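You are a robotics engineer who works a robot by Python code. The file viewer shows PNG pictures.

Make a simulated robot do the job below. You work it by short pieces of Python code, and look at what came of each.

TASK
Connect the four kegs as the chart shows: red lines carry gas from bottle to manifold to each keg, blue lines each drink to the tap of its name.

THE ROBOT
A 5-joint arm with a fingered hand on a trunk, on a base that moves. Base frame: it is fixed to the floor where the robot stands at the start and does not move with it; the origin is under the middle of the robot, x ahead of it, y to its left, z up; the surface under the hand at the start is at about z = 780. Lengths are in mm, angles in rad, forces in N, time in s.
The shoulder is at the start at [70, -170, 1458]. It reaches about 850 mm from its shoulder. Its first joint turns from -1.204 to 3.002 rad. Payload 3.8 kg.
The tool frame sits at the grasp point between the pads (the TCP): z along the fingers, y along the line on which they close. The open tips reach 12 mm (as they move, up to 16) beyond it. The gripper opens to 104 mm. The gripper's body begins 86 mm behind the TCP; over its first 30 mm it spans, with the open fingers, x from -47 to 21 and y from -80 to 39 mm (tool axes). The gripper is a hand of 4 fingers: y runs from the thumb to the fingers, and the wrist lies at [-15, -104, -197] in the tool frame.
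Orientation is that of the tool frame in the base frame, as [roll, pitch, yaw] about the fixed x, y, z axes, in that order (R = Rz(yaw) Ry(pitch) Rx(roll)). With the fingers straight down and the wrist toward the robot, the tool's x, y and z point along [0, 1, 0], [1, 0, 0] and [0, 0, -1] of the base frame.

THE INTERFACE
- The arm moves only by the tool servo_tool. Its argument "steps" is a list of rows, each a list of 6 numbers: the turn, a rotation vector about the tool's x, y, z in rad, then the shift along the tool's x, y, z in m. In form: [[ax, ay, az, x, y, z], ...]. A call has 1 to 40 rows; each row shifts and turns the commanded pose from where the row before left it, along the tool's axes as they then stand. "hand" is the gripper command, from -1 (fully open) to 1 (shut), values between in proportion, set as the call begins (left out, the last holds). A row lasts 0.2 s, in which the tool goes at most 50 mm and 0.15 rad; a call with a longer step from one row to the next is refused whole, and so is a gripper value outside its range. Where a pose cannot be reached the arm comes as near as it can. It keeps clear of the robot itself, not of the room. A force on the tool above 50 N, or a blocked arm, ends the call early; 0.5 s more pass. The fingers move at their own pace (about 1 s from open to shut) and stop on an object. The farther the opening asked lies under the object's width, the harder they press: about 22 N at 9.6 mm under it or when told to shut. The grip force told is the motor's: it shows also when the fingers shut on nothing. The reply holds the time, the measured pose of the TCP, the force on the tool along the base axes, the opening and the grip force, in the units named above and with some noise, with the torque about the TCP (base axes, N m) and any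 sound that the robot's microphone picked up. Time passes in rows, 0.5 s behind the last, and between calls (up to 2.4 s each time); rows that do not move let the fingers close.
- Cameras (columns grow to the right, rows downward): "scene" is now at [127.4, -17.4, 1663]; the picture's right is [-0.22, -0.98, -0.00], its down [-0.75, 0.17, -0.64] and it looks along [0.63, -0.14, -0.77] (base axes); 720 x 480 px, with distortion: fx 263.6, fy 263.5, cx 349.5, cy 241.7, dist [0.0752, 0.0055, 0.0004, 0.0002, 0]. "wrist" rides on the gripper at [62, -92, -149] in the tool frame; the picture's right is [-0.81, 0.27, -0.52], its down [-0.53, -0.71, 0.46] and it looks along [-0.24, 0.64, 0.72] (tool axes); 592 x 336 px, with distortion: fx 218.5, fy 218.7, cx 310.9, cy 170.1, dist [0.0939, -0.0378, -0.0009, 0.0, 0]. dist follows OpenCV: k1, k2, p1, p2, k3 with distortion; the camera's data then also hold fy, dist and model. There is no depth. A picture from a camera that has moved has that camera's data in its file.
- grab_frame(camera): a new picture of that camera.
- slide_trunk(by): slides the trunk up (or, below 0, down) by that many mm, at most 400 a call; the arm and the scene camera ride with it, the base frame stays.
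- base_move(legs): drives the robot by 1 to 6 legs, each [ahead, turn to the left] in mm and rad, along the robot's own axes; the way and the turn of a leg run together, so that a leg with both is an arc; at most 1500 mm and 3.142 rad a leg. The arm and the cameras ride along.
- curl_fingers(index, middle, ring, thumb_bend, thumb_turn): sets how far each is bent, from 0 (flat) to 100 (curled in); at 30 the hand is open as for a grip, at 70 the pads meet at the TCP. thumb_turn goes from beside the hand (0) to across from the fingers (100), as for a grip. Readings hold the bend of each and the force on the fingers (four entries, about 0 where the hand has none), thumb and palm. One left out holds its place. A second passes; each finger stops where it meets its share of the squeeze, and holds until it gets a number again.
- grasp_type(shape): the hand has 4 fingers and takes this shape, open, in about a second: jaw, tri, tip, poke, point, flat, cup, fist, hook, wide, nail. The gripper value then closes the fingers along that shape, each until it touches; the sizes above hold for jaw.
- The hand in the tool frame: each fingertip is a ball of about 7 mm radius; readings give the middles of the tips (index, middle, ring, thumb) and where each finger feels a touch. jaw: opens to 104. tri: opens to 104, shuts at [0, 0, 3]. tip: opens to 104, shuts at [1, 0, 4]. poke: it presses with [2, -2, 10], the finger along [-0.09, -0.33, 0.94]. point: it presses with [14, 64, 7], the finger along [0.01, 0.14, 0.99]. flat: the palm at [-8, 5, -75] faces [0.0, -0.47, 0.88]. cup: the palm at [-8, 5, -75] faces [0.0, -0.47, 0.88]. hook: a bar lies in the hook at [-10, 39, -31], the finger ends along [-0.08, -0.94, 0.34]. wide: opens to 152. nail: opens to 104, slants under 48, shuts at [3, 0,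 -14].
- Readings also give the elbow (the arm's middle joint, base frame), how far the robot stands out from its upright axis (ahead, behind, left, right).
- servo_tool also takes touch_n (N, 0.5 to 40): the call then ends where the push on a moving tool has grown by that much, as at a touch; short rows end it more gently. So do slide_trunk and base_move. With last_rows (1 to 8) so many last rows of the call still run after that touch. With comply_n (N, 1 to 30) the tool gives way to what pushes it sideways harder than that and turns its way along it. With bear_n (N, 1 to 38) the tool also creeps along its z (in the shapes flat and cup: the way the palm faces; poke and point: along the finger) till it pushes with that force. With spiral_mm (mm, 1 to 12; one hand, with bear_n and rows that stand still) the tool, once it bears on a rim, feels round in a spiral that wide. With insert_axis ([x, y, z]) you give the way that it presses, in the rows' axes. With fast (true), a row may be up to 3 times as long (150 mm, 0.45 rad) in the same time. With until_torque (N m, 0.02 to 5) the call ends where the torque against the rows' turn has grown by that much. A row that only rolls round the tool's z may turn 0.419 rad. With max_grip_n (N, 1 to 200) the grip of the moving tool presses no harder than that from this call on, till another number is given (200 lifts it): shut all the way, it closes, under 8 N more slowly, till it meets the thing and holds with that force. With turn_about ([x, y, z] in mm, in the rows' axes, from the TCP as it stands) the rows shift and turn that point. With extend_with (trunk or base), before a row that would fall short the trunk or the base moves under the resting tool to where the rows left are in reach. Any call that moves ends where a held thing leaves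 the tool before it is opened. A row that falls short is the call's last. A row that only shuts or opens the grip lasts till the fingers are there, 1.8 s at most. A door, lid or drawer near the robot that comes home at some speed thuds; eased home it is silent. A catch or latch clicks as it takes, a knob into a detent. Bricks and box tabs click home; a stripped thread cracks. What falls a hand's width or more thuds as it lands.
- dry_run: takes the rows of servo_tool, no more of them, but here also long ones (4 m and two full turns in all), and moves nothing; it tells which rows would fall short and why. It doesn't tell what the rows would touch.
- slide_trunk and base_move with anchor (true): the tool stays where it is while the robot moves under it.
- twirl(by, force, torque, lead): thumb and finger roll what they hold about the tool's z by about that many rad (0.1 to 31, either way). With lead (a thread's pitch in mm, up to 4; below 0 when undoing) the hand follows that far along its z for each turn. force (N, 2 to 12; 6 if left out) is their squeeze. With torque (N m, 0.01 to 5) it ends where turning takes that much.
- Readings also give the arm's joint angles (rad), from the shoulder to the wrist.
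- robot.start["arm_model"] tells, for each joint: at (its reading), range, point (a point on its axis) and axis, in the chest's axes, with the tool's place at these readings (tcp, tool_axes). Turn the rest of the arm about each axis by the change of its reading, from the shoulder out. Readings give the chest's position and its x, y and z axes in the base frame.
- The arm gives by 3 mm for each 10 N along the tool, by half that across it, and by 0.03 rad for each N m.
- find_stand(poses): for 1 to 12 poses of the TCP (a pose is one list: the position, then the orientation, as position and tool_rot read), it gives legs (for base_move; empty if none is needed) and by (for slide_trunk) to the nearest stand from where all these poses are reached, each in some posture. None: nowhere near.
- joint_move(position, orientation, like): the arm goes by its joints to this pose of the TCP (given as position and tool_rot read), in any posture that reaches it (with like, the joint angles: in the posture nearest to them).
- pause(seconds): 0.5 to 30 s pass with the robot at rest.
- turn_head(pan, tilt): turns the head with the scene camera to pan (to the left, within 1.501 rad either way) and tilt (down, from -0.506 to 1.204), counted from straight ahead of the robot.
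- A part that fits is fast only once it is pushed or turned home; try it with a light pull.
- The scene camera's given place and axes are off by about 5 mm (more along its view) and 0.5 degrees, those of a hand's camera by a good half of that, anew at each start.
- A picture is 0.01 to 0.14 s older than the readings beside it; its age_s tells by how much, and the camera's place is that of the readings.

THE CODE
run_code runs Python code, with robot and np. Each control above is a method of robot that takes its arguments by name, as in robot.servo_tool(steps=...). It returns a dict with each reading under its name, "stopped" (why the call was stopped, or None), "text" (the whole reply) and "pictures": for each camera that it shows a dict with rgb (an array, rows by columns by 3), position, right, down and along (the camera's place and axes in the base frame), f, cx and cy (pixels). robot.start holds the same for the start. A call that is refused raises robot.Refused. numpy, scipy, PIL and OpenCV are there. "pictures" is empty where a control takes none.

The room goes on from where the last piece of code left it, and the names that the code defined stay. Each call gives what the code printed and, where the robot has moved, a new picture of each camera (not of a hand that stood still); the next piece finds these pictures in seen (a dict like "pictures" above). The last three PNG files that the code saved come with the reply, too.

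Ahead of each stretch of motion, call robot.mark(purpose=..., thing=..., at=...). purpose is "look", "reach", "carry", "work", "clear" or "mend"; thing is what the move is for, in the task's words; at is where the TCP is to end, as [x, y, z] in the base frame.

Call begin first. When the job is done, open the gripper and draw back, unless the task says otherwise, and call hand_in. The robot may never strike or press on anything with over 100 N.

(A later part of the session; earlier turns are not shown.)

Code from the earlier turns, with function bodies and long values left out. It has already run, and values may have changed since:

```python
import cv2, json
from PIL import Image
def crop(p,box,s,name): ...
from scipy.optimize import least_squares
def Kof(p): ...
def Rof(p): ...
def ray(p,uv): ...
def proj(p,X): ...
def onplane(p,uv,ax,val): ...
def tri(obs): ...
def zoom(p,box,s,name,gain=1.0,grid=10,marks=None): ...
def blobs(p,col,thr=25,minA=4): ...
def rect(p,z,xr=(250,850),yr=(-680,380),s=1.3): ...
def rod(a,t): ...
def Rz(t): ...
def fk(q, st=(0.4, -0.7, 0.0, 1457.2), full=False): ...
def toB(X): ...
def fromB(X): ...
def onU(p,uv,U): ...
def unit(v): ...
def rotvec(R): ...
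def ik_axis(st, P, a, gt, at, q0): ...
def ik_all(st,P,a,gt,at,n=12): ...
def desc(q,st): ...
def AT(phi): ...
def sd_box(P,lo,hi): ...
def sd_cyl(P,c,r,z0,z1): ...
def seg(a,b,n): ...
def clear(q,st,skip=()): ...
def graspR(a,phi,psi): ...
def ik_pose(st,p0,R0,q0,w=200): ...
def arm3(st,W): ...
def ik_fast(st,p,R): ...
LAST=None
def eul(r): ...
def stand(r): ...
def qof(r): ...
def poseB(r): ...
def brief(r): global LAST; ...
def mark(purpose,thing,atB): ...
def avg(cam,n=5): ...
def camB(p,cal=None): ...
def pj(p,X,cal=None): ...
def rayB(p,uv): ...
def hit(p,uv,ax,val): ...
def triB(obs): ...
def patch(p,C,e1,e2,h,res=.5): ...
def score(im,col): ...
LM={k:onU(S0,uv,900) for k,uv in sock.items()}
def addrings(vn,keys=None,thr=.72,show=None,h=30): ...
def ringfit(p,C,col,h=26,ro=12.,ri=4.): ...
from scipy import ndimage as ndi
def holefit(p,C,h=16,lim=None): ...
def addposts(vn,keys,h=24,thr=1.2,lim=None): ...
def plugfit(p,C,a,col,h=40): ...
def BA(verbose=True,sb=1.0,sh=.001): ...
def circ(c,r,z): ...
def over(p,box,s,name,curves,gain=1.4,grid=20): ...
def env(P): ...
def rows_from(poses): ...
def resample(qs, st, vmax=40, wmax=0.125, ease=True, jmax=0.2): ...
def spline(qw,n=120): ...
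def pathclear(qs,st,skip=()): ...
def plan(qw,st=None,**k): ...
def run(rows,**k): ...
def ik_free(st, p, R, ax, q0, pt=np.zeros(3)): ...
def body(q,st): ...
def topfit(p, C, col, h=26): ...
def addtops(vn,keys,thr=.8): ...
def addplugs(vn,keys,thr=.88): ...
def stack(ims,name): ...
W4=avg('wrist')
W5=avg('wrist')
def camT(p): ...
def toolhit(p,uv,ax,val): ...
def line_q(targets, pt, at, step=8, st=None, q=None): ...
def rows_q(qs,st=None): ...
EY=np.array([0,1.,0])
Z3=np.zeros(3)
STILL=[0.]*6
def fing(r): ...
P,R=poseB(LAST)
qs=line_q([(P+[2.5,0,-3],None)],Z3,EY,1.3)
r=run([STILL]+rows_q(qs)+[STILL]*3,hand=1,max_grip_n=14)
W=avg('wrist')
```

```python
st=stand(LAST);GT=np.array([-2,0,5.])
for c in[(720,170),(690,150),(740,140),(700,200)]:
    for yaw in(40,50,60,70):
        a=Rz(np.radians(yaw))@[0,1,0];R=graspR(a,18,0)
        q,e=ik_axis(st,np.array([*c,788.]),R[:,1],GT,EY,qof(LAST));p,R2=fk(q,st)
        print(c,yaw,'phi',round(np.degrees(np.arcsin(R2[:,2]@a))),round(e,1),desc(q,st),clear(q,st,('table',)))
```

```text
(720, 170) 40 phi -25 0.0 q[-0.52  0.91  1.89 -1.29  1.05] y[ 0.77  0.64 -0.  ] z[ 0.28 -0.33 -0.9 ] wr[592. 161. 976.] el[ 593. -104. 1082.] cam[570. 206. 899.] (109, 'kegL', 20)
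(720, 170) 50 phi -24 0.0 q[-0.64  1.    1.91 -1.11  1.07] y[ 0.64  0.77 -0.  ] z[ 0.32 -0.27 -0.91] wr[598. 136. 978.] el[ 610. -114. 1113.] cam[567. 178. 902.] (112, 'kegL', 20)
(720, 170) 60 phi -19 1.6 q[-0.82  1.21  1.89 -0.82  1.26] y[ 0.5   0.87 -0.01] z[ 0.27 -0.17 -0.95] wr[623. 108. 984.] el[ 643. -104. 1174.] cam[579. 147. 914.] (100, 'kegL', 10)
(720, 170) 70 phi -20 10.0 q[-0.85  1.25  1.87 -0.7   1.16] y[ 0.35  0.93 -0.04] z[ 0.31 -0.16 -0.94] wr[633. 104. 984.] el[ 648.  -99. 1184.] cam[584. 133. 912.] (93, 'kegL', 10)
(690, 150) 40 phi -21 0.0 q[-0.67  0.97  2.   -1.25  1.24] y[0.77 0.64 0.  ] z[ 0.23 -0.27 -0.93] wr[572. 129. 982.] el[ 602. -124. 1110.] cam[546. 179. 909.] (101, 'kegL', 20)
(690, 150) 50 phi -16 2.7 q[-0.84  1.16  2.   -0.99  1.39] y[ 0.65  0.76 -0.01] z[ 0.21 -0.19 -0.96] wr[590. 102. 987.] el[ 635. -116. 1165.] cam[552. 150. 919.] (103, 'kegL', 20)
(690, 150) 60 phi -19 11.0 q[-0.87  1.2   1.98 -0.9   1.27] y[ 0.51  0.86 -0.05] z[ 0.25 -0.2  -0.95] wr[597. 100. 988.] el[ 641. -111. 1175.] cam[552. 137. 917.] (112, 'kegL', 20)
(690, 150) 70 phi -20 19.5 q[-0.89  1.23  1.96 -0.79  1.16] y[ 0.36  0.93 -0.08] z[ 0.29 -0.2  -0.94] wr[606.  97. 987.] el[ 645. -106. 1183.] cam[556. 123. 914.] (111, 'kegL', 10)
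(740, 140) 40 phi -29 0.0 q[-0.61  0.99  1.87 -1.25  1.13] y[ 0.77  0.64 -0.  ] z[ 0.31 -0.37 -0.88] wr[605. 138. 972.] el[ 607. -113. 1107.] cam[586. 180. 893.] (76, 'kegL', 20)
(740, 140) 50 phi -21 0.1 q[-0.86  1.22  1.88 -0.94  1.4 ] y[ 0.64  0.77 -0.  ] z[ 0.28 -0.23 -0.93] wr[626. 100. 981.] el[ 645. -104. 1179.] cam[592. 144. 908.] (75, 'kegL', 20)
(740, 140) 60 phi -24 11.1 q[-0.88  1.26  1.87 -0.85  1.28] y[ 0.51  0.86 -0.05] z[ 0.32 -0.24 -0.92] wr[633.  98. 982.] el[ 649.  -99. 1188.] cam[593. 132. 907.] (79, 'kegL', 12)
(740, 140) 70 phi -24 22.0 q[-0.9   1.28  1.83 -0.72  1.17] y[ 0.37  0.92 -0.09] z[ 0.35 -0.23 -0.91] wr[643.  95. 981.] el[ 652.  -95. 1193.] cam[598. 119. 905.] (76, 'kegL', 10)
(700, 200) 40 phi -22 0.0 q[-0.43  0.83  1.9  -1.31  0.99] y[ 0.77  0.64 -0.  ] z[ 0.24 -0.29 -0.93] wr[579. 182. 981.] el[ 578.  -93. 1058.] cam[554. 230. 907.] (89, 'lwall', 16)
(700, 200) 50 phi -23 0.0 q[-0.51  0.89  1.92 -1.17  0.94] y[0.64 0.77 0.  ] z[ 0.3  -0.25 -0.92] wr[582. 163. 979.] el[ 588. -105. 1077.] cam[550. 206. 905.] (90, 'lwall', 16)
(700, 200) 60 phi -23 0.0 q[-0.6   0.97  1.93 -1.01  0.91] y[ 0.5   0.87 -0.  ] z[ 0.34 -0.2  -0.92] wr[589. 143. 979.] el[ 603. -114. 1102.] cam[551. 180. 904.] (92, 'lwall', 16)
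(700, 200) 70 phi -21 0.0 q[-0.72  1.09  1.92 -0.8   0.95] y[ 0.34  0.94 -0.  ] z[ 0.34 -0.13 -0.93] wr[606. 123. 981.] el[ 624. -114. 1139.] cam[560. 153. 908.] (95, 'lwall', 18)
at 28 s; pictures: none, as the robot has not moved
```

```python
def grasp_opts(st,c,a,psis=(0,),q0s=None,gt=None):
    out=[];gt=GT if gt is None else gt
    for psi in psis:
        R=graspR(a,18,psi)
        for q0 in (q0s or [np.array([.4,.1,1.3,-.8,0.]),np.array([.4,.2,.8,-1.6,2.7]),np.array([.4,.2,.8,-1.6,-2.7])]):
            q,e=ik_axis(st,np.array(c,float),R[:,1],gt,EY,q0)
            if e<.3 and not any(np.abs(q-o[1]).max()<.02 for o in out):
                R2=fk(q,st)[1];out.append((round(float(np.degrees(np.arctan2(R2[:,2]@unit(a),R2[:,0]@unit(a))))),q,clear(q,st,('table',))))
    return out
for al,z in[(.5,1278),(.6,1278),(.7,1278),(.6,1380),(.7,1380)]:
  for c in[(720,150),(700,130)]:
    print(al,z,c,[(yaw,[(o[0],o[2][0],round(o[1][1],2)) for o in grasp_opts((st[0],st[1],al,z),(*c,788),Rz(np.radians(yaw))@[0,1,0])]) for yaw in(0,15,30,45)])
for al,z in[(.4,1380),(.5,1380),(.6,1380),(.7,1380),(.6,1278),(.5,1470)]:
    s=(st[0],st[1],al,z)
    for nm in('bot','gasin'):
        for q in ik_all(s,LM[nm]-[20,0,0],(1,0,0),GT,AT(18),8): print('    ',al,z,nm,desc(q,s),clear(q,s))
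```

```text
0.5 1278 (720, 150) [(0, [(27, 38, np.float64(-0.03))]), (15, [(14, 48, np.float64(-0.05))]), (30, [(3, 47, np.float64(-0.06))]), (45, [(-7, 43, np.float64(-0.08))])]
0.5 1278 (700, 130) [(0, [(26, 37, np.float64(-0.02))]), (15, [(13, 43, np.float64(-0.03))]), (30, [(2, 45, np.float64(-0.05))]), (45, [(-8, 39, np.float64(-0.08))])]
0.6 1278 (720, 150) [(0, [(25, 39, np.float64(0.08))]), (15, [(11, 50, np.float64(0.06))]), (30, [(1, 63, np.float64(0.04))]), (45, [(-9, 62, np.float64(0.02))])]
0.6 1278 (700, 130) [(0, [(24, 38, np.float64(0.1))]), (15, [(11, 45, np.float64(0.07))]), (30, [(0, 59, np.float64(0.05))]), (45, [(-10, 63, np.float64(0.03))])]
0.7 1278 (720, 150) [(0, [(23, 40, np.float64(0.19))]), (15, [(9, 52, np.float64(0.17))]), (30, [(-2, 67, np.float64(0.14))]), (45, [(-11, 76, np.float64(0.12))])]
0.7 1278 (700, 130) [(0, [(23, 38, np.float64(0.21))]), (15, [(8, 47, np.float64(0.18))]), (30, [(-2, 61, np.float64(0.16))]), (45, [(-12, 75, np.float64(0.14))])]
0.6 1380 (720, 150) [(0, [(26, 38, np.float64(0.06))]), (15, [(12, 49, np.float64(0.05))]), (30, [(1, 63, np.float64(0.03))]), (45, [(-9, 61, np.float64(0.01))])]
0.6 1380 (700, 130) [(0, [(25, 37, np.float64(0.08))]), (15, [(11, 44, np.float64(0.06))]), (30, [(1, 58, np.float64(0.04))]), (45, [(-10, 62, np.float64(0.02))])]
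0.7 1380 (720, 150) [(0, [(26, 38, np.float64(0.16))]), (15, [(11, 51, np.float64(0.14))]), (30, [(0, 65, np.float64(0.12))]), (45, [(-10, 73, np.float64(0.1))])]
0.7 1380 (700, 130) [(0, [(26, 37, np.float64(0.17))]), (15, [(10, 45, np.float64(0.15))]), (30, [(-1, 60, np.float64(0.13))]), (45, [(-11, 74, np.float64(0.11))])]
     0.4 1380 bot q[ 1.01 -0.18  0.86 -1.53  2.33] y[ 0.   -0.59 -0.81] z[ 0.31  0.77 -0.56] wr[ 786.  167. 1288.] el[ 546.   25. 1229.] cam[ 875.  178. 1265.] (27, 'bottle', 18)
     0.4 1380 gasin q[ 0.96  0.05  1.01 -1.71  2.14] y[ 0.   -0.74 -0.67] z[ 0.31  0.64 -0.7 ] wr[ 827.   52. 1293.] el[ 572.  -46. 1211.] cam[ 915.   58. 1269.] (12, 'gasbar', 18)
     0.5 1380 bot q[ 0.97 -0.08  0.98 -1.63  2.35] y[-0.   -0.63 -0.78] z[ 0.31  0.74 -0.6 ] wr[ 786.  177. 1292.] el[ 553.   33. 1214.] cam[ 875.  186. 1269.] (28, 'bottle', 18)
     0.5 1380 gasin q[ 0.92  0.15  1.1  -1.79  2.16] y[ 0.   -0.78 -0.62] z[ 0.31  0.59 -0.74] wr[ 827.   66. 1296.] el[ 581.  -41. 1200.] cam[ 915.   70. 1271.] (12, 'gasbar', 18)
     0.6 1380 bot q[ 0.94  0.02  1.06 -1.71  2.37] y[-0.   -0.68 -0.73] z[ 0.31  0.7  -0.65] wr[ 786.  190. 1297.] el[ 562.   40. 1204.] cam[ 875.  198. 1273.] (28, 'bottle', 18)
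     0.6 1380 gasin q[ 0.88  0.26  1.17 -1.86  2.17] y[-0.   -0.83 -0.56] z[ 0.31  0.54 -0.79] wr[ 827.   82. 1298.] el[ 590.  -37. 1193.] cam[ 915.   84. 1273.] (12, 'gasbar', 18)
     0.7 1380 bot q[ 0.91  0.13  1.13 -1.8   2.38] y[-0.   -0.73 -0.68] z[ 0.31  0.65 -0.69] wr[ 786.  205. 1301.] el[ 572.   48. 1198.] cam[ 875.  211. 1277.] (27, 'bottle', 18)
     0.7 1380 gasin q[ 0.83  0.37  1.22 -1.92  2.19] y[-0.   -0.87 -0.49] z[ 0.31  0.47 -0.83] wr[ 827.  100. 1299.] el[ 599.  -32. 1189.] cam[ 915.  100. 1274.] (12, 'gasbar', 18)
     0.6 1278 bot q[ 1.1   0.02  1.11 -1.92  2.37] y[-0.   -0.68 -0.74] z[ 0.31  0.7  -0.64] wr[ 786.  189. 1297.] el[ 582.   54. 1151.] cam[ 875.  197. 1273.] (28, 'bottle', 18)
     0.5 1470 bot q[ 0.91 -0.08  0.78 -1.37  2.34] y[-0.   -0.63 -0.77] z[ 0.31  0.74 -0.6 ] wr[ 786.  177. 1292.] el[ 545.   26. 1286.] cam[ 875.  187. 1269.] (28, 'bottle', 18)
     0.5 1470 gasin q[ 0.84  0.14  0.93 -1.55  2.17] y[-0.   -0.78 -0.62] z[ 0.31  0.59 -0.74] wr[ 827.   66. 1296.] el[ 566.  -46. 1267.] cam[ 915.   70. 1271.] (12, 'gasbar', 18)
at 28 s; pictures: none, as the robot has not moved
```

```python
st=stand(LAST)
def ydir(yaw,psi): return graspR(Rz(np.radians(yaw))@[0,1,0],0,-psi)[:,1]
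tg=[((925,84,804),ydir(-6,11)),((890,118,806),ydir(8,9)),((830,128,806),ydir(28,5)),((760,112,805),ydir(38,2)),((715,105,804),ydir(35,0))]
qd=line_q(tg,Z3,EY);qs=resample(qd,st,vmax=18,wmax=.08);print(len(qs),[clear(q,st,('table',))[:2] for q in qs]);print(desc(qs[-1],st))
if pathclear(qs[2:],st,('table',))[0]>5:
    mark('carry','red line behind the kegs',tg[-1][0])
    r=run(rows_q(qs));fing(r)
    W=avg('wrist');W['pose']=poseB(r);zoom(W,(140,100,460,336),4,'a.png',1.6,20)
```

```text
18 [(4, 'wall'), (10, 'wall'), (22, 'wall'), (34, 'wall'), (46, 'wall'), (47, 'bottle'), (49, 'bottle'), (51, 'kegL'), (50, 'kegL'), (51, 'kegL'), (48, 'kegL'), (44, 'kegL'), (41, 'kegL'), (39, 'kegL'), (41, 'kegL'), (45, 'kegL'), (49, 'kegL'), (51, 'kegL')]
q[-0.75  1.05  1.99 -1.37  1.31] y[ 0.82  0.57 -0.  ] z[ 0.28 -0.4  -0.87] wr[580. 114. 981.] el[ 615. -125. 1133.] cam[566. 156. 901.]
t=29.6 stop=stopped in row 6: the held thing left the tool; the commanded pose is now the measured one P=[893.8 113.3 804.6] F=[-1.1 -1.1  1.7] T=[-0.04  0.01  0.01] w=0.0 gf=4.7 q=[-0.161  0.932  1.229 -1.335  1.148] st=[ 165.795  -17.844    1.391 1278.5  ]
    ["joints allow a turn about the tool's z of: [0.0, 0.0]", 'stopped in row 6: the held thing left the tool; the commanded pose is now the measured one']
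   tips [[2.1, 6.4, 3.5], [-9.1, -4.2, -50.0], [-25.7, -7.0, -57.7], [-0.8, -4.2, 1.4]] forces [0.0, 0.0, 0.1, 0.0, 0.1, 0.1] bend [70.0, 95.0, 97.0, 70.0, 100.0]
at 30 s; pictures: scene, wrist, a.png
```

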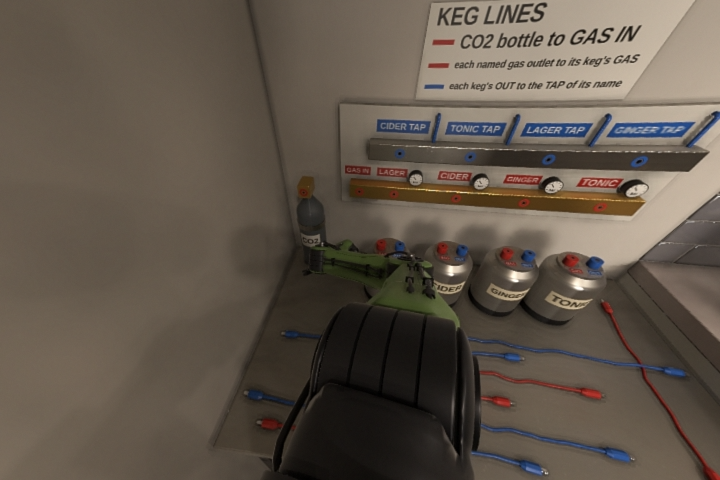

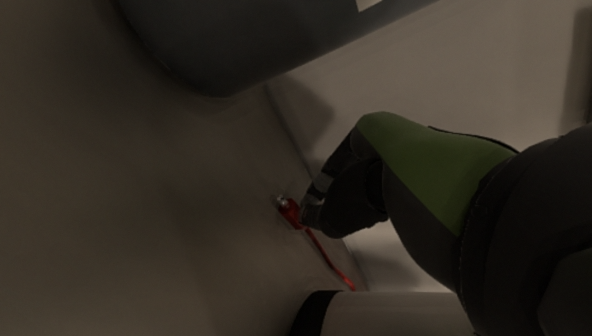

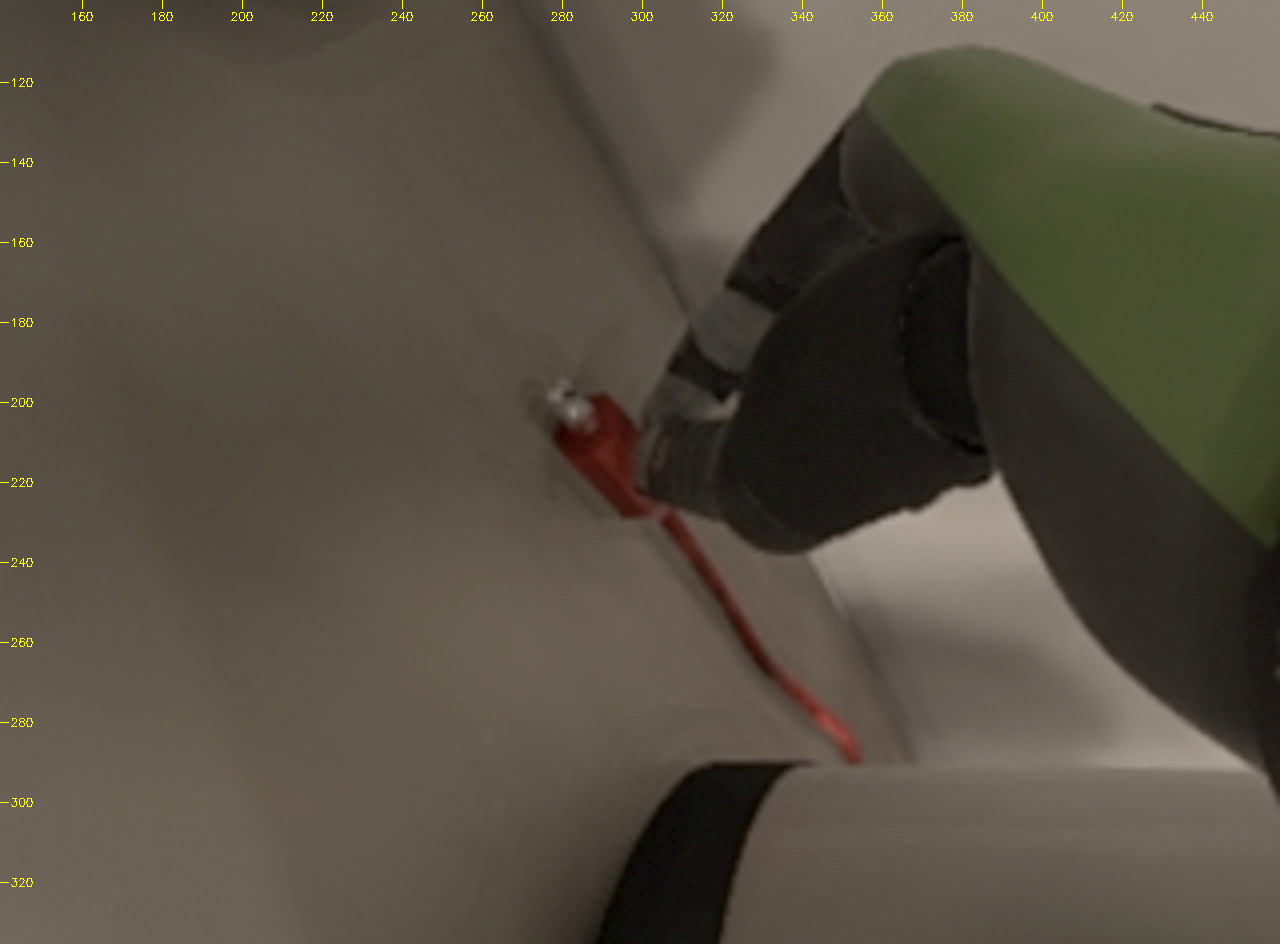

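```python
RBODY=8.7;LB=30.;LT=14.;RTIP=3.8
def basis(a):
    a=unit(a);b=np.cross(a,[0,0,1.]) if abs(a[2])<.9 else np.cross(a,[1.,0,0]);b=unit(b);return b,np.cross(a,b)
_t=np.linspace(0,2*np.pi,25)[:-1]
def ringpts(c,a,r):
    b,n=basis(a);return c+r*(np.cos(_t)[:,None]*b+np.sin(_t)[:,None]*n)
def sdpoly(uv,G):
    h=cv2.convexHull(uv.astype('f4'),returnPoints=False)[:,0];v=uv[h];e=np.roll(v,-1,0)-v;L=np.linalg.norm(e,axis=1);k=L>1e-6;v=v[k];e=e[k]/L[k,None]
    n=np.c_[e[:,1],-e[:,0]];s=np.sign(((v.mean(0)-v)*n).sum(1).mean());n*=-s
    return (G@n.T-(v*n).sum(1)).max(-1)
def cylsd(p,c0,c1,r0,r1,G):
    a=unit(c1-c0);return sdpoly(pj(p,np.vstack([ringpts(c0,a,r0),ringpts(c1,a,r1)])),G)
sig=lambda d,s: 1/(1+np.exp(np.clip(d/s,-30,30)))
def plugmask(p,c,a,G,s=.55,rb=None,lb=None):
    rb=rb or RBODY;lb=lb or LB;f=c+a*lb/2;b=c-a*lb/2
    m=np.maximum(sig(cylsd(p,b,f,rb,rb,G),s),sig(cylsd(p,b-a*14,b,3.,3.,G),s))
    o,_=camB(p)
    if (o-f)@a>0: m=m*(1-sig(cylsd(p,f,f+a*LT,RTIP,RTIP,G),s))
    return m
def handmask(p,G,grow=0):
    if 'tips' not in p or p['cam']!='wrist': return np.zeros(G.shape[:2])
    P,R=p['pose'];t=np.array(p['tips'][3]);T=lambda v:P+R@np.array(v,float)
    sph=lambda c,r: np.vstack([ringpts(T(c),R[:,i],r) for i in range(3)])
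    m=sdpoly(pj(p,np.vstack([sph(t+[0,-2,1],10.5+grow),sph(t+[0,-10,-22],12+grow)])),G)<0
    m|=sdpoly(pj(p,np.vstack([sph(t+[0,-10,-28],14+grow),sph([4,-45,-75],20+grow)])),G)<0
    return m.astype(float)
def cscore(im,col):
    im=im.astype(float);s=im.sum(-1)+12
    return (im[...,0]-im[...,1])/s if col=='r' else (im[...,2]-im[...,0])/s
def fitplug(views,c0,a0,col,prior=None,free_size=False,name='a.png',half=42,zs=None,gain=1.7):
    c0=np.array(c0,float);a0=unit(a0);b1,b2=basis(a0);D=[]
    for p in views:
        uv=pj(p,c0);o,_=camB(p);h=int(np.clip(half*p['f']/np.linalg.norm(c0-o),12,70));H,Wd=p['rgb'].shape[:2]
        x0,y0,x1,y1=max(0,int(uv[0])-h),max(0,int(uv[1])-h),min(Wd,int(uv[0])+h),min(H,int(uv[1])+h)
        G=np.stack(np.meshgrid(np.arange(x0,x1),np.arange(y0,y1)),-1).astype(float);sc=cscore(p['rgb'][y0:y1,x0:x1],col)
        lo,hi=(.09,.27) if col=='r' else (-.07,.13)
        D.append((p,G,np.clip((sc-lo)/(hi-lo),0,1),1-handmask(p,G),(x0,y0,x1,y1)))
    un=lambda x:(c0+x[:3],unit(a0+x[3]*b1/30+x[4]*b2/30))
    def f(x,s,Ws):
        c,a=un(x);res=[]
        for (p,G,ob,w,_),ww in zip(D,Ws):
            ob2=ndi.gaussian_filter(ob,(s-.55)*1.7) if s>.6 else ob
            res.append(((plugmask(p,c,a,G,s,*((RBODY+x[5],LB+x[6]) if free_size else ()))-ob2)*w*ww).ravel())
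        res.append(x[:5]*.02)
        if prior: res.append(np.atleast_1d(prior(c,a)))
        return np.concatenate(res)
    x=np.zeros(7 if free_size else 5)
    for s,rad in((2.,99),(1.,5),(.55,3)):
        c,a=un(x);Ws=[(cylsd(p,c-a*(LB/2+3),c+a*(LB/2+2),RBODY,RBODY,G)<rad).astype(float) for p,G,*_ in D]
        x=least_squares(f,x,args=(s,Ws),loss='soft_l1',f_scale=.4,max_nfev=25,diff_step=None,x_scale=1.).x
    c,a=un(x)
    if free_size: print('size',RBODY+x[5],LB+x[6])
    if name:
        ims=[]
        for p,G,ob,w,box in D:
            im=over(p,box,zs or 480/(box[3]-box[1]),None,plugcurves(p,c,a),gain,10);ims.append(im)
        hh=max(i.shape[0] for i in ims);Image.fromarray(np.hstack([np.pad(i,((0,hh-i.shape[0]),(0,4),(0,0))) for i in ims])).save(name)
    return c,a
def plugcurves(p,c,a):
    cl=lambda r:np.vstack([r,r[:1]]);f=c+a*LB/2
    return [cl(ringpts(f,a,RBODY)),cl(ringpts(c-a*LB/2,a,RBODY)),cl(ringpts(f+a*LT,a,RTIP))]
def snap(cam='wrist',n=4):
    p=avg(cam,n);p['pose']=poseB(LAST);p['tips']=LAST['fingertips'];return p
ontable=lambda c,a:[(c[2]-788.3)*3,a[2]*60]
W=snap();c=hit(W,(294,216),2,788);print(c)
c,a=fitplug([W],c,(-.3,1,0),'r',ontable,True);print(c,a,np.degrees(np.arctan2(-a[0],a[1])))
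print(fitplug([W4,W5],(940,74,788),(0,1,0),'r',None,True,'b.png'))
```

```text
[896.138 106.305 788.   ]
size 7.770323676798889 27.59898602844583
[896.329 109.873 788.285] [-0.14  0.99 -0.01] 8.039521152287314
size 8.726439944199443 29.1388398385141
(array([940.846,  72.969, 785.88 ]), array([ 0.067,  0.996, -0.063]))
at 30 s; pictures: a.png, b.png
```

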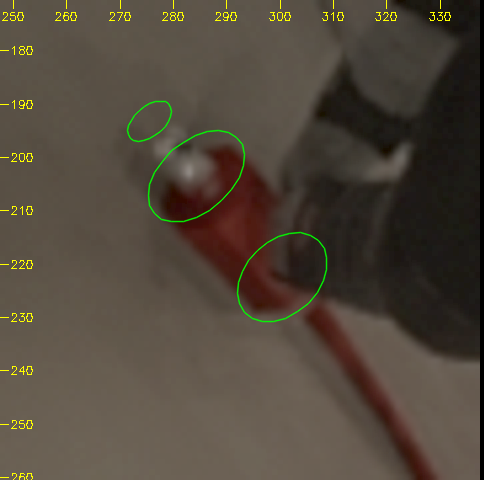

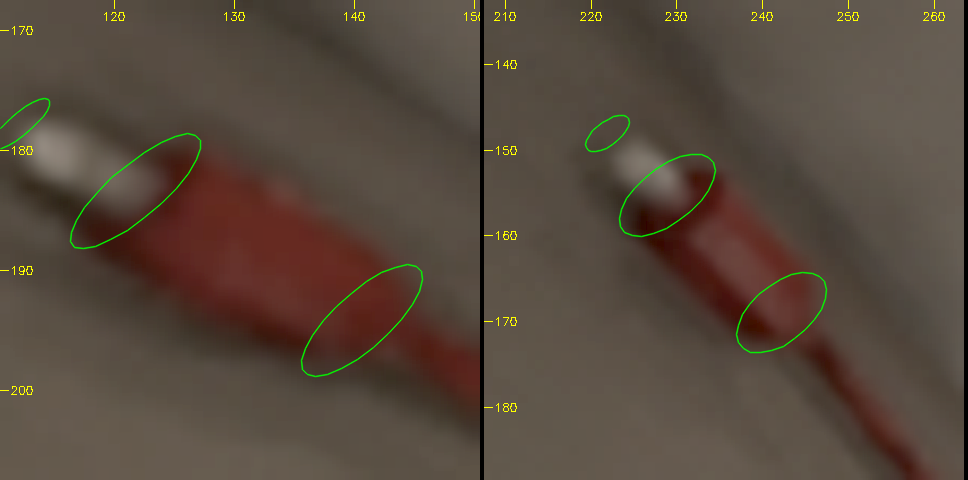

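```python
RBODY=7.8;LB=27.;LT=12.;RTIP=3.4
st=stand(LAST)
yd=ydir(8,0)
qs=line_q([((896,108,804),yd)],Z3,EY,2)
mark('mend','red line behind the kegs',[896,108,792])
r=run(rows_q(qs),hand=0.3);fing(r)
qs=line_q([((896,108,786),yd)],Z3,EY,2);print(desc(qs[-1],st),clear(qs[-3],st,('table',)))
r=run(rows_q(qs),touch_n=2.5);fing(r);P,R=poseB(r);print(R.T,[(P+R@f).round(1) for f in np.array(r['fingertips'])])
W=snap();zoom(W,(240,140,380,280),6,'a.png',1.9)
```

```text
t=30.7 stop=None P=[896.4 107.2 805.5] F=[-0.  -0.7 -0.5] T=[ 0.   -0.01 -0.03] w=37.5 gf=0.1 q=[ 0.002  0.89   1.065 -1.382  0.857] st=[ 165.536  -18.18     1.391 1278.5  ]
    ["joints allow a turn about the tool's z of: [0.0, 0.0]"]
   tips [[0.6, 24.1, 5.0], [-8.5, -4.2, -48.4], [-25.2, -7.0, -56.2], [0.2, -25.8, 3.4]] forces [0.1, 0.0, 0.1, 0.0, 0.0, 0.1] bend [56.0, 93.0, 95.0, 56.0, 100.0]
q[ 0.01  0.87  1.01 -1.31  0.87] y[0.99 0.14 0.  ] z[ 0.09 -0.62 -0.78] wr[778. 204. 948.] el[ 605.    6. 1059.] cam[786. 236. 862.] (38, 'wall', 19)
t=33.1 stop=stopped in row 9: the force on the tool changed by as much as was asked; the commanded pose now lies on the row's line, as far along as the tool got P=[896.7 109.1 791.9] F=[-0.9 -0.   1.2] T=[-0.02 -0.    0.05] w=35.0 gf=0.1 q=[ 0.009  0.874  1.03  -1.328  0.862] st=[ 165.846  -18.241    1.391 1278.7  ]
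    ['touch: [[2.7, 27.8, 13.5], -, -, [3.7, -30.6, 12.1]]', "joints allow a turn about the tool's z of: [0.0, 0.0]", "stopped in row 9: the force on the tool changed by as much as was asked; the commanded pose now lies on the row's line, as far along as the tool got"]
   tips [[0.6, 24.1, 5.0], [-8.5, -4.2, -48.4], [-25.2, -7.0, -56.2], [0.2, -25.8, 3.4]] forces [1.2, 0.1, 0.1, 0.0, 0.4, 0.0] bend [55.0, 93.0, 95.0, 56.0, 100.0]
[[-0.111  0.762 -0.638]
 [ 0.989  0.146  0.003]
 [ 0.095 -0.631 -0.77 ]] [array([921. , 109.9, 787.7]), array([888.9, 132.5, 834.6]), array([887.2, 124.3, 851.2]), array([871.5, 103.3, 789.1])]
at 33 s; pictures: scene, wrist, a.png
```

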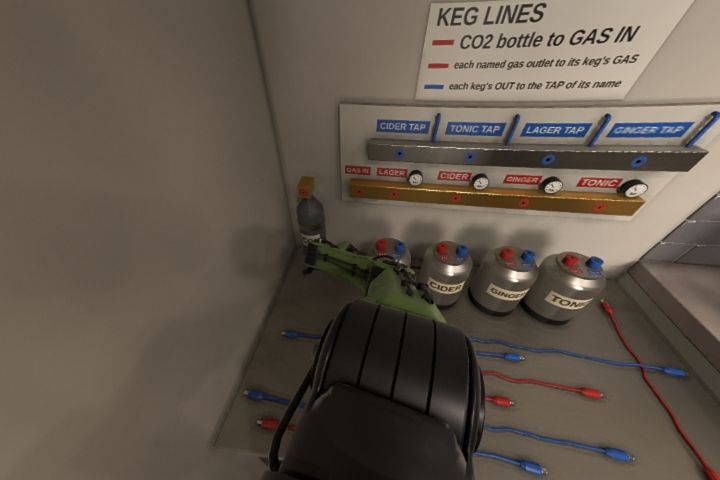

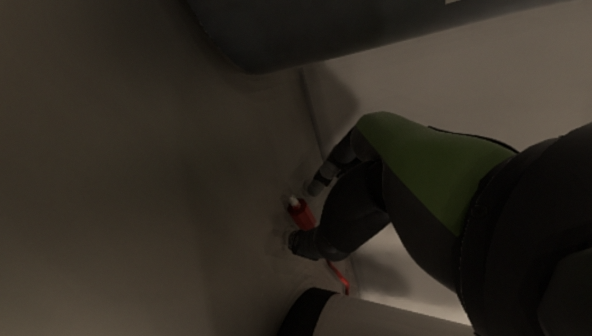

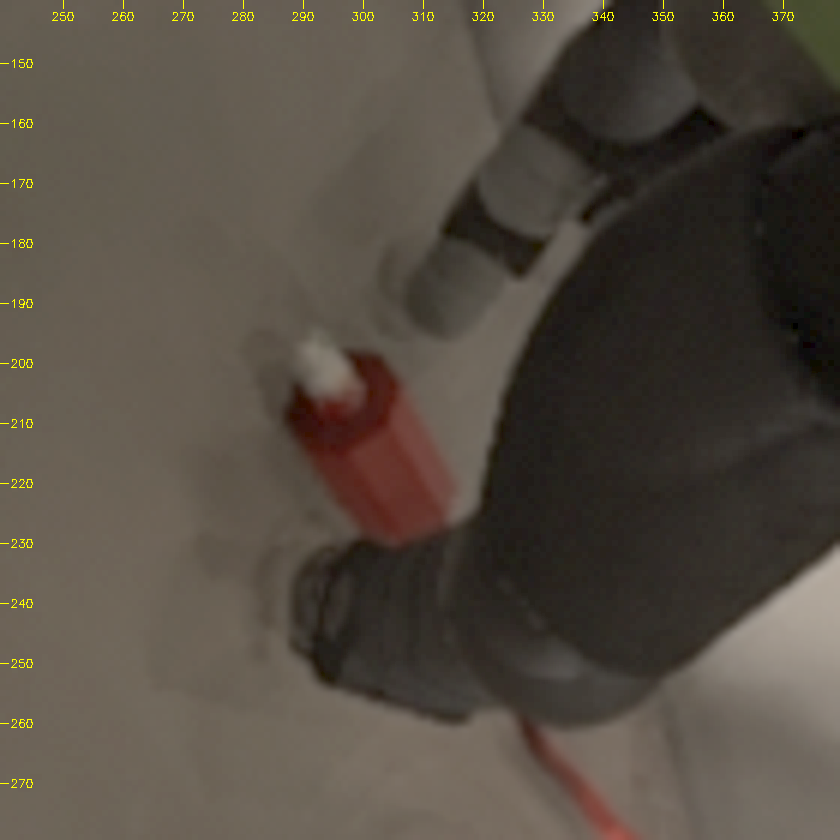

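```python
import re
def touches(r):
    l=[x for x in r['text'].split('\n') if x.startswith('touch:')]
    return [None if t=='-' else np.array(eval(t)) for t in re.findall(r'\[[-\d., ]+\]|(?<=[ \[])-(?=[,\]])',l[0][7:])] if l else []
r=run([STILL]*5,hand=1,max_grip_n=16);fing(r);P,R=poseB(r);print([None if t is None else (P+R@t).round(1) for t in touches(r)])
W=snap();zoom(W,(240,140,380,280),6,'a.png',1.9)
```

```text
t=34.6 stop=None P=[897.2 109.4 792.2] F=[ 1.8 -1.3  4.4] T=[-0.06 -0.09 -0.03] w=9.6 gf=15.7 q=[ 0.009  0.876  1.03  -1.328  0.862] st=[ 165.971  -18.427    1.391 1278.7  ]
    ['mean force: [0.81, -0.04, 2.88]', 'touch: [[1.0, 8.4, 7.1], -, -, [-0.4, -8.8, 2.8]]', "joints allow a turn about the tool's z of: [0.0, 0.0]"]
   tips [[0.5, 9.6, 3.8], [-8.0, -3.4, -49.6], [-24.9, -7.7, -57.8], [0.2, -14.0, 2.8]] forces [18.9, 0.1, 0.0, 0.0, 13.8, 0.0] bend [66.0, 95.0, 97.0, 64.0, 100.0]
[array([906. , 106.9, 786.1]), None, None, array([888.8, 106.1, 790.3])]
at 35 s; pictures: scene, wrist, a.png
```

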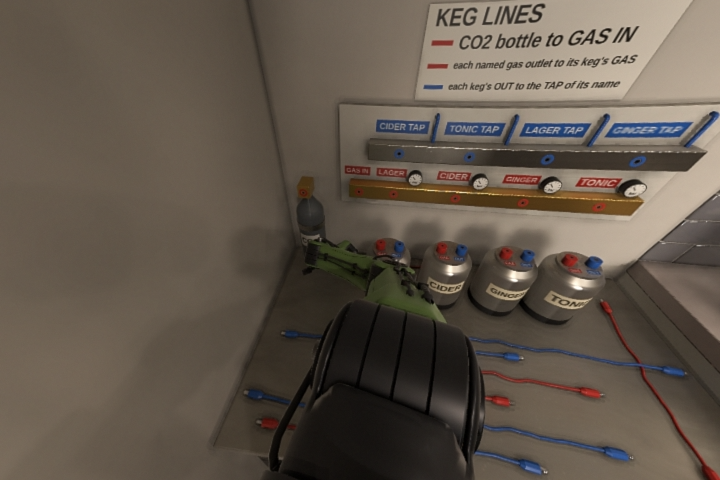

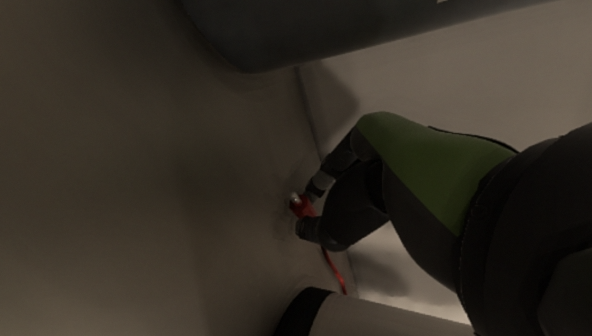

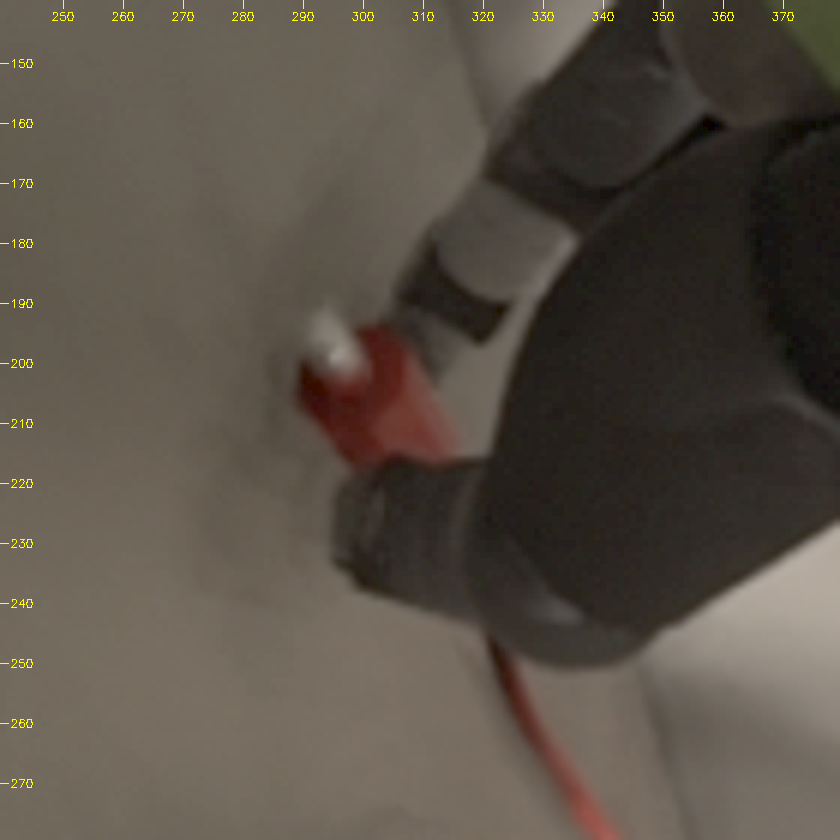

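```python
st=stand(LAST)
tg=[((888,114,799),ydir(12,0)),((835,126,801),ydir(28,0)),((770,112,801),ydir(38,0)),((718,100,800),ydir(36,0))]
qd=line_q(tg,Z3,EY);qs=resample(qd,st,vmax=16,wmax=.08);print(len(qs),pathclear(qs,st,('table',)))
mark('carry','red line behind the kegs',tg[-1][0])
r=run(rows_q(qs));fing(r)
W=snap();zoom(W,(140,100,460,336),4,'a.png',1.6,20)
```

```text
15 (37, 'wall', 19, 0)
t=38.1 stop=None P=[717.   99.6 800.7] F=[ 0.3  0.  -0.8] T=[-0.01 -0.01  0.01] w=9.0 gf=7.0 q=[-0.81   1.094  1.991 -1.311  1.377] st=[ 166.355  -18.277    1.391 1278.7  ]
    ['touch: [[0.1, 6.6, 5.5], -, -, [-0.3, -9.9, 3.5]]', "joints allow a turn about the tool's z of: [0.0, 0.0]"]
   tips [[0.5, 9.6, 3.8], [-8.3, -2.1, -58.6], [-24.9, -5.2, -65.5], [-0.1, -15.0, 3.3]] forces [8.0, 0.0, 0.0, 0.0, 7.4, 0.0] bend [66.0, 100.0, 100.0, 64.0, 100.0]
at 38 s; pictures: scene, wrist, a.png
```

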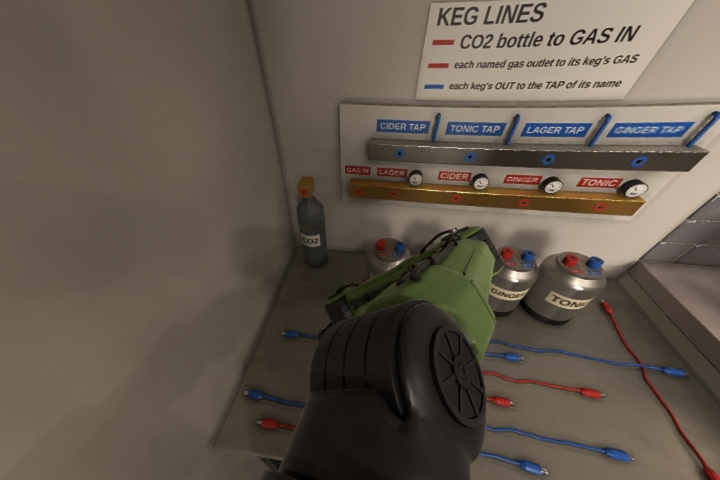

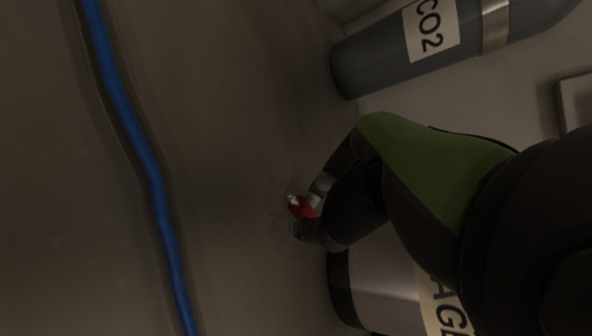

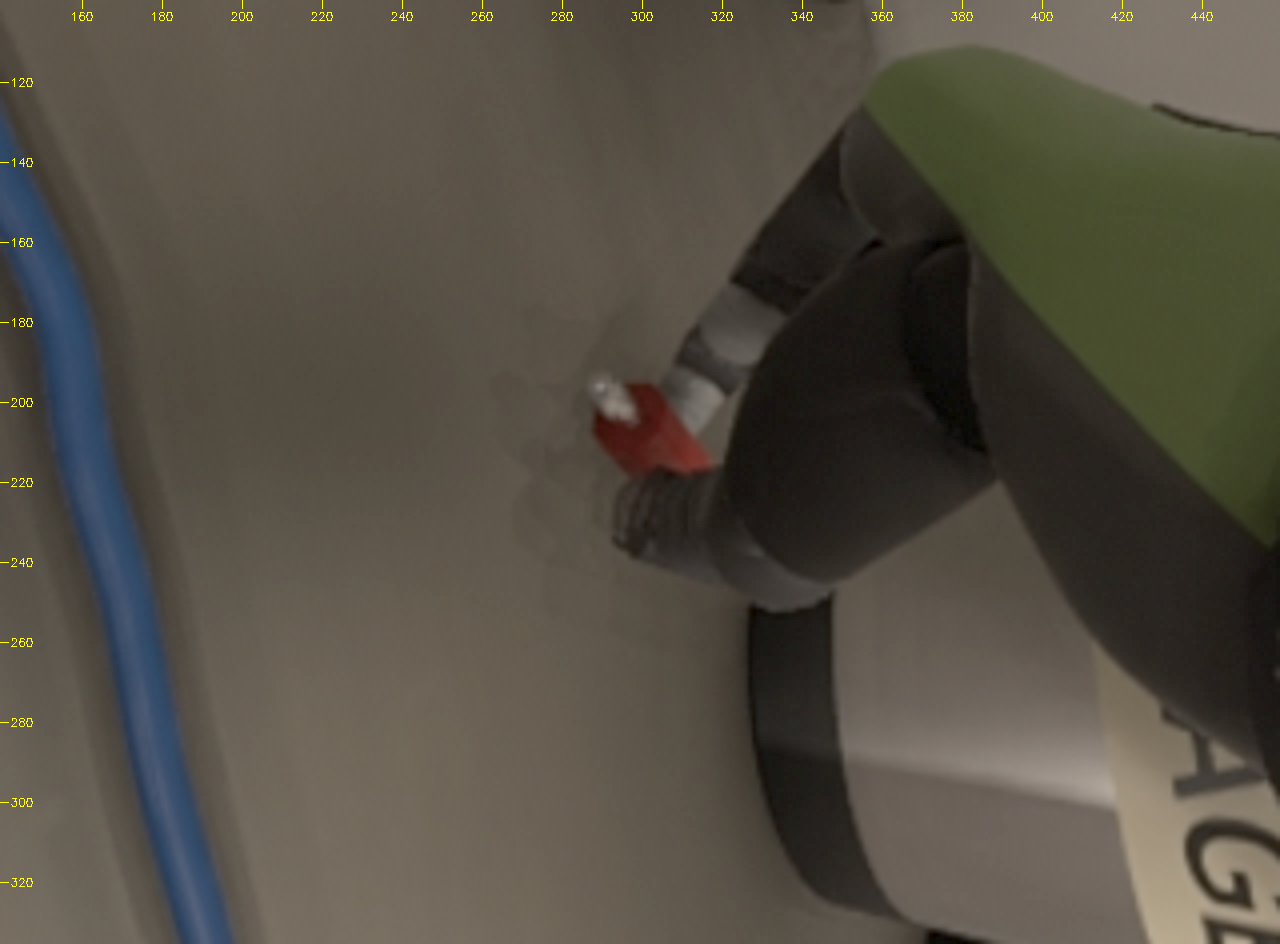

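```python
st=stand(LAST)
tg=[((706,128,799),ydir(20,0)),((704,165,797),ydir(3,0)),((704,170,793.5),ydir(2,0))]
qd=line_q(tg,Z3,EY);qs=resample(qd,st,vmax=15,wmax=.09);print(len(qs),pathclear(qs,st,('table',)),desc(qs[-1],st))
if pathclear(qs,st,('table',))[0]>15:
    mark('carry','red line behind the kegs',tg[-1][0])
    r=run(rows_q(qs));fing(r)
    mark('clear','red line behind the kegs',[700,165,850])
    qs=resample(line_q([((700,160,850),None)],Z3,EY),st,vmax=25);print(pathclear(qs,st,('table',)),desc(qs[-1],st))
    r=run([STILL]*2+rows_q(qs),hand=0.1)
    W=snap();zoom(W,(140,100,460,336),4,'a.png',1.6,20)
```

```text
10 (36, 'lwall', 23, 9) q[-0.21  0.72  1.75 -1.79  1.27] y[ 1.    0.03 -0.  ] z[ 0.01 -0.42 -0.91] wr[600. 236. 979.] el[ 562.  -44. 1023.] cam[610. 285. 902.]
t=40.7 stop=None P=[705.3 169.2 793.6] F=[ 0.2 -1.4  4.2] T=[-0.05 -0.04  0.04] w=8.6 gf=11.7 q=[-0.204  0.721  1.737 -1.796  1.264] st=[ 165.711  -18.762    1.391 1278.8  ]
    ['touch: [[0.7, 8.2, 6.9], -, -, [1.9, -10.0, 3.2]]', "joints allow a turn about the tool's z of: [0.0, 0.0]"]
   tips [[0.5, 9.6, 3.8], [-8.3, -2.1, -58.6], [-24.9, -5.2, -65.5], [0.7, -14.0, 3.4]] forces [11.7, 0.1, 0.0, 0.1, 8.4, 0.1] bend [66.0, 100.0, 100.0, 65.0, 100.0]
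IK error 9.015912960172034
(31, 'lwall', 23, 2) q[-0.2   0.78  1.86 -1.99  1.19] y[1.   0.05 0.03] z[ 0.05 -0.51 -0.86] wr[ 590.  244. 1019.] el[ 577.  -40. 1036.] cam[602. 286. 938.]
t=43.2 stop=None P=[699.  161.9 843.1] F=[-0.1 -0.3  0.1] T=[ 0.03 -0.04  0.05] w=47.4 gf=0.1 q=[-0.195  0.775  1.862 -1.983  1.192] st=[ 166.095  -18.612    1.391 1278.7  ]
    ["joints allow a turn about the tool's z of: [0.0, 0.0]"]
at 43 s; pictures: scene, wrist, a.png
```

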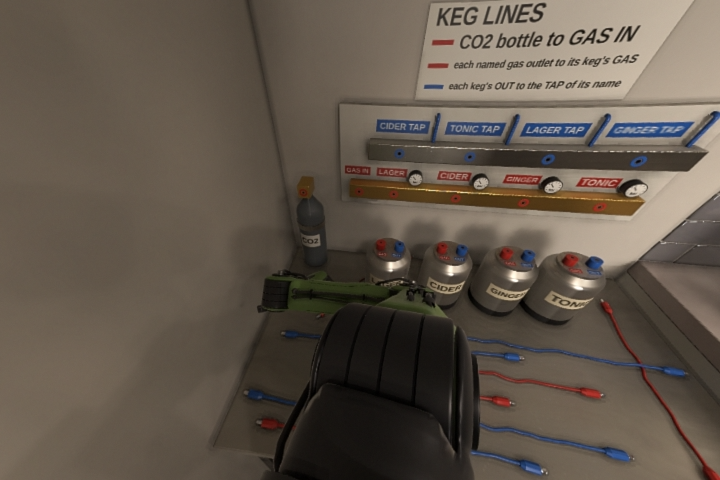

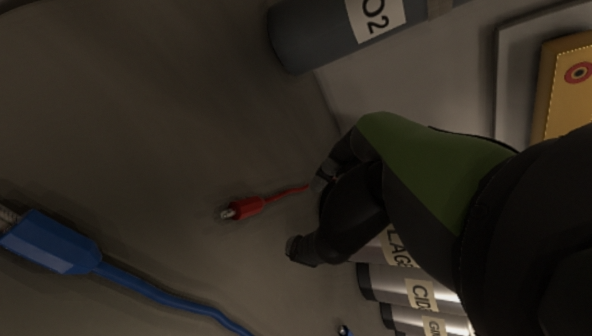

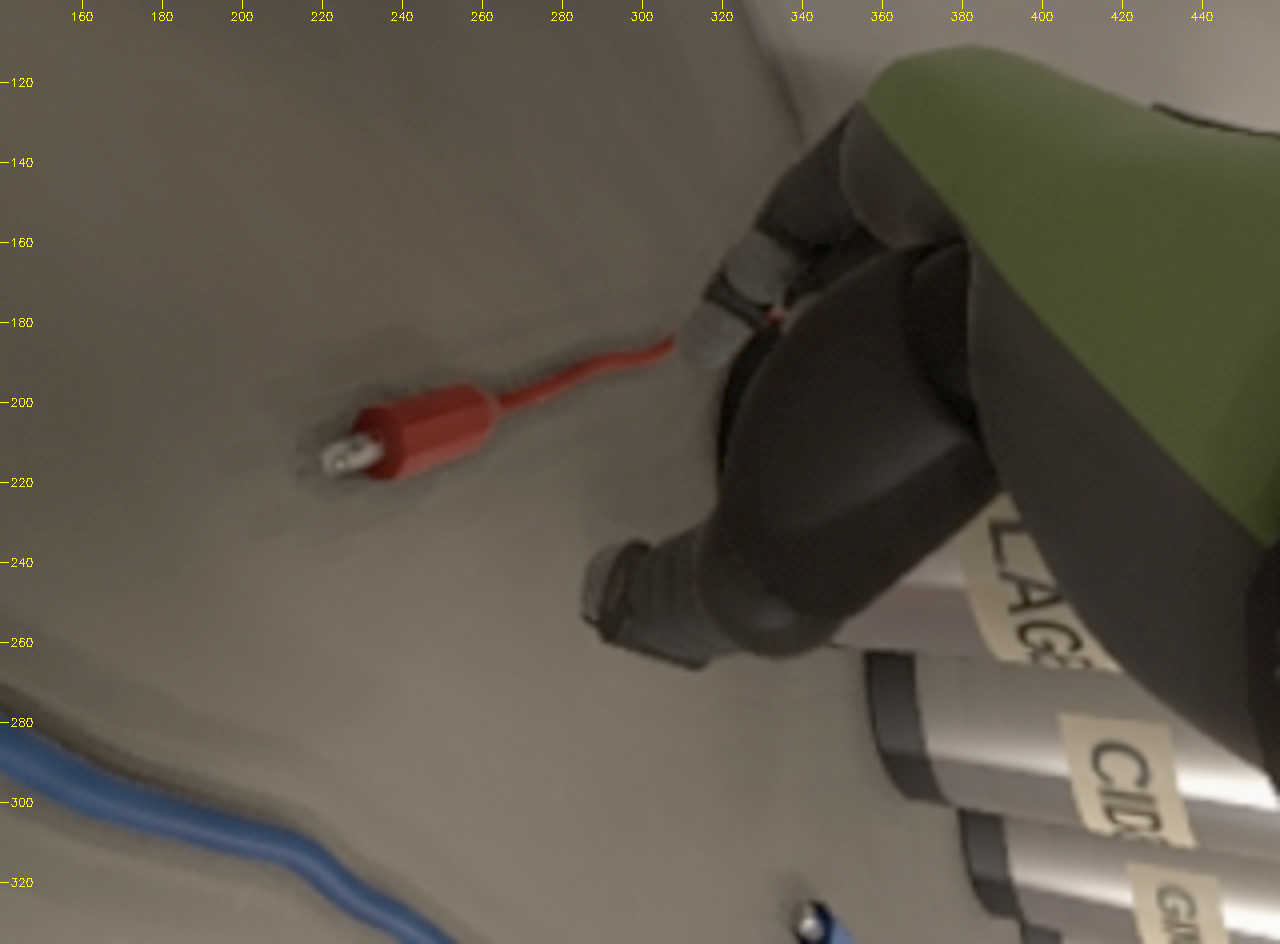

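```python
ontable=lambda c,a:[(c[2]-787.5)*3,a[2]*60]
W6=W
c=hit(W,(247,207),2,787.5);a=unit(hit(W,(222,215),2,787.5)-c)
c,a=fitplug([W],c,a,'r',ontable,True);print(c,a,np.degrees(np.arctan2(-a[0],a[1])));R5c,R5a=c,a
print([hit(W,uv,2,783).round() for uv in[(275,195),(290,190),(308,185),(333,178)]])
cb,ab=fitplug([W],LM['B3L'],(0,1,0),'b',ontable,True,'b.png');print(cb,ab)
for U0,V0 in[(166,-18),(100,-18),(180,-150)]:
  for al in(-.3,0,.3,.6,.9,1.2,1.5):
    print(U0,V0,al,[(z,[(o[0],o[2][0],np.round(o[1],1).tolist()) for o in grasp_opts((U0,V0,al,z),c,a)]) for z in(1200,1450)])
```

```text
size 8.386185061932476 27.77028108207918
[694.79  177.42  787.497] [-0.792  0.61  -0.009] 52.395415644154916
[array([734., 149., 783.]), array([758., 131., 783.]), array([793., 103., 783.]), array([864.,  47., 783.])]
size 8.633436984951052 29.995258369850948
[612.48  254.949 787.522] [-0.041  0.999 -0.003]
166 -18 -0.3 [(1200, []), (1450, [])]
166 -18 0 [(1200, []), (1450, [])]
166 -18 0.3 [(1200, [(0, 9, [0.4, -0.4, 1.6, -1.4, -0.6])]), (1450, [])]
166 -18 0.6 [(1200, [(-9, 46, [0.2, -0.1, 1.8, -1.4, -0.4])]), (1450, [(-11, 52, [0.3, -0.0, 0.9, -0.5, -0.4])])]
166 -18 0.9 [(1200, [(-18, 100, [0.0, 0.3, 2.0, -1.4, -0.0])]), (1450, [(-12, 85, [0.1, 0.2, 1.1, -0.5, -0.0])])]
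166 -18 1.2 [(1200, [(-27, 110, [-0.3, 0.8, 2.2, -1.4, 0.5])]), (1450, [(-11, 112, [-0.2, 0.4, 1.2, -0.5, 0.4])])]
166 -18 1.5 [(1200, [(-39, 104, [-0.8, 1.2, 2.2, -1.5, 1.3])]), (1450, [(-3, 90, [-0.5, 0.7, 1.2, -0.3, 1.0])])]
100 -18 -0.3 [(1200, []), (1450, [])]
100 -18 0 [(1200, []), (1450, [])]
100 -18 0.3 [(1200, [(-5, 24, [0.5, -0.3, 1.3, -1.3, -0.6])]), (1450, [])]
100 -18 0.6 [(1200, [(-14, 60, [0.4, 0.0, 1.6, -1.3, -0.4])]), (1450, [(-14, 65, [0.6, 0.0, 0.2, -0.2, -0.4])])]
100 -18 0.9 [(1200, [(-24, 109, [0.1, 0.4, 1.8, -1.3, -0.1])]), (1450, [(-16, 92, [0.3, 0.2, 0.8, -0.4, -0.1])])]
100 -18 1.2 [(1200, [(-33, 107, [-0.2, 0.8, 2.0, -1.3, 0.5])]), (1450, [(-16, 116, [-0.0, 0.5, 1.0, -0.4, 0.3])])]
100 -18 1.5 [(1200, [(-47, 101, [-0.8, 1.3, 2.0, -1.5, 1.2])]), (1450, [(-12, 118, [-0.4, 0.7, 1.0, -0.3, 0.9])])]
180 -150 -0.3 [(1200, []), (1450, [])]
180 -150 0 [(1200, []), (1450, [])]
180 -150 0.3 [(1200, []), (1450, [])]
180 -150 0.6 [(1200, [(4, 29, [0.5, -0.2, 1.5, -1.3, -0.3])]), (1450, [])]
180 -150 0.9 [(1200, [(-5, 70, [0.3, 0.1, 1.7, -1.4, -0.0])]), (1450, [(-4, 67, [0.4, 0.1, 0.6, -0.4, -0.0])])]
180 -150 1.2 [(1200, [(-16, 117, [0.1, 0.4, 1.9, -1.5, 0.3])]), (1450, [(-6, 95, [0.2, 0.3, 0.9, -0.5, 0.3])])]
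180 -150 1.5 [(1200, [(-30, 103, [-0.2, 0.8, 2.0, -1.6, 0.7])]), (1450, [(-8, 104, [-0.1, 0.5, 1.1, -0.5, 0.7])])]
at 43 s; pictures: a.png, b.png
```

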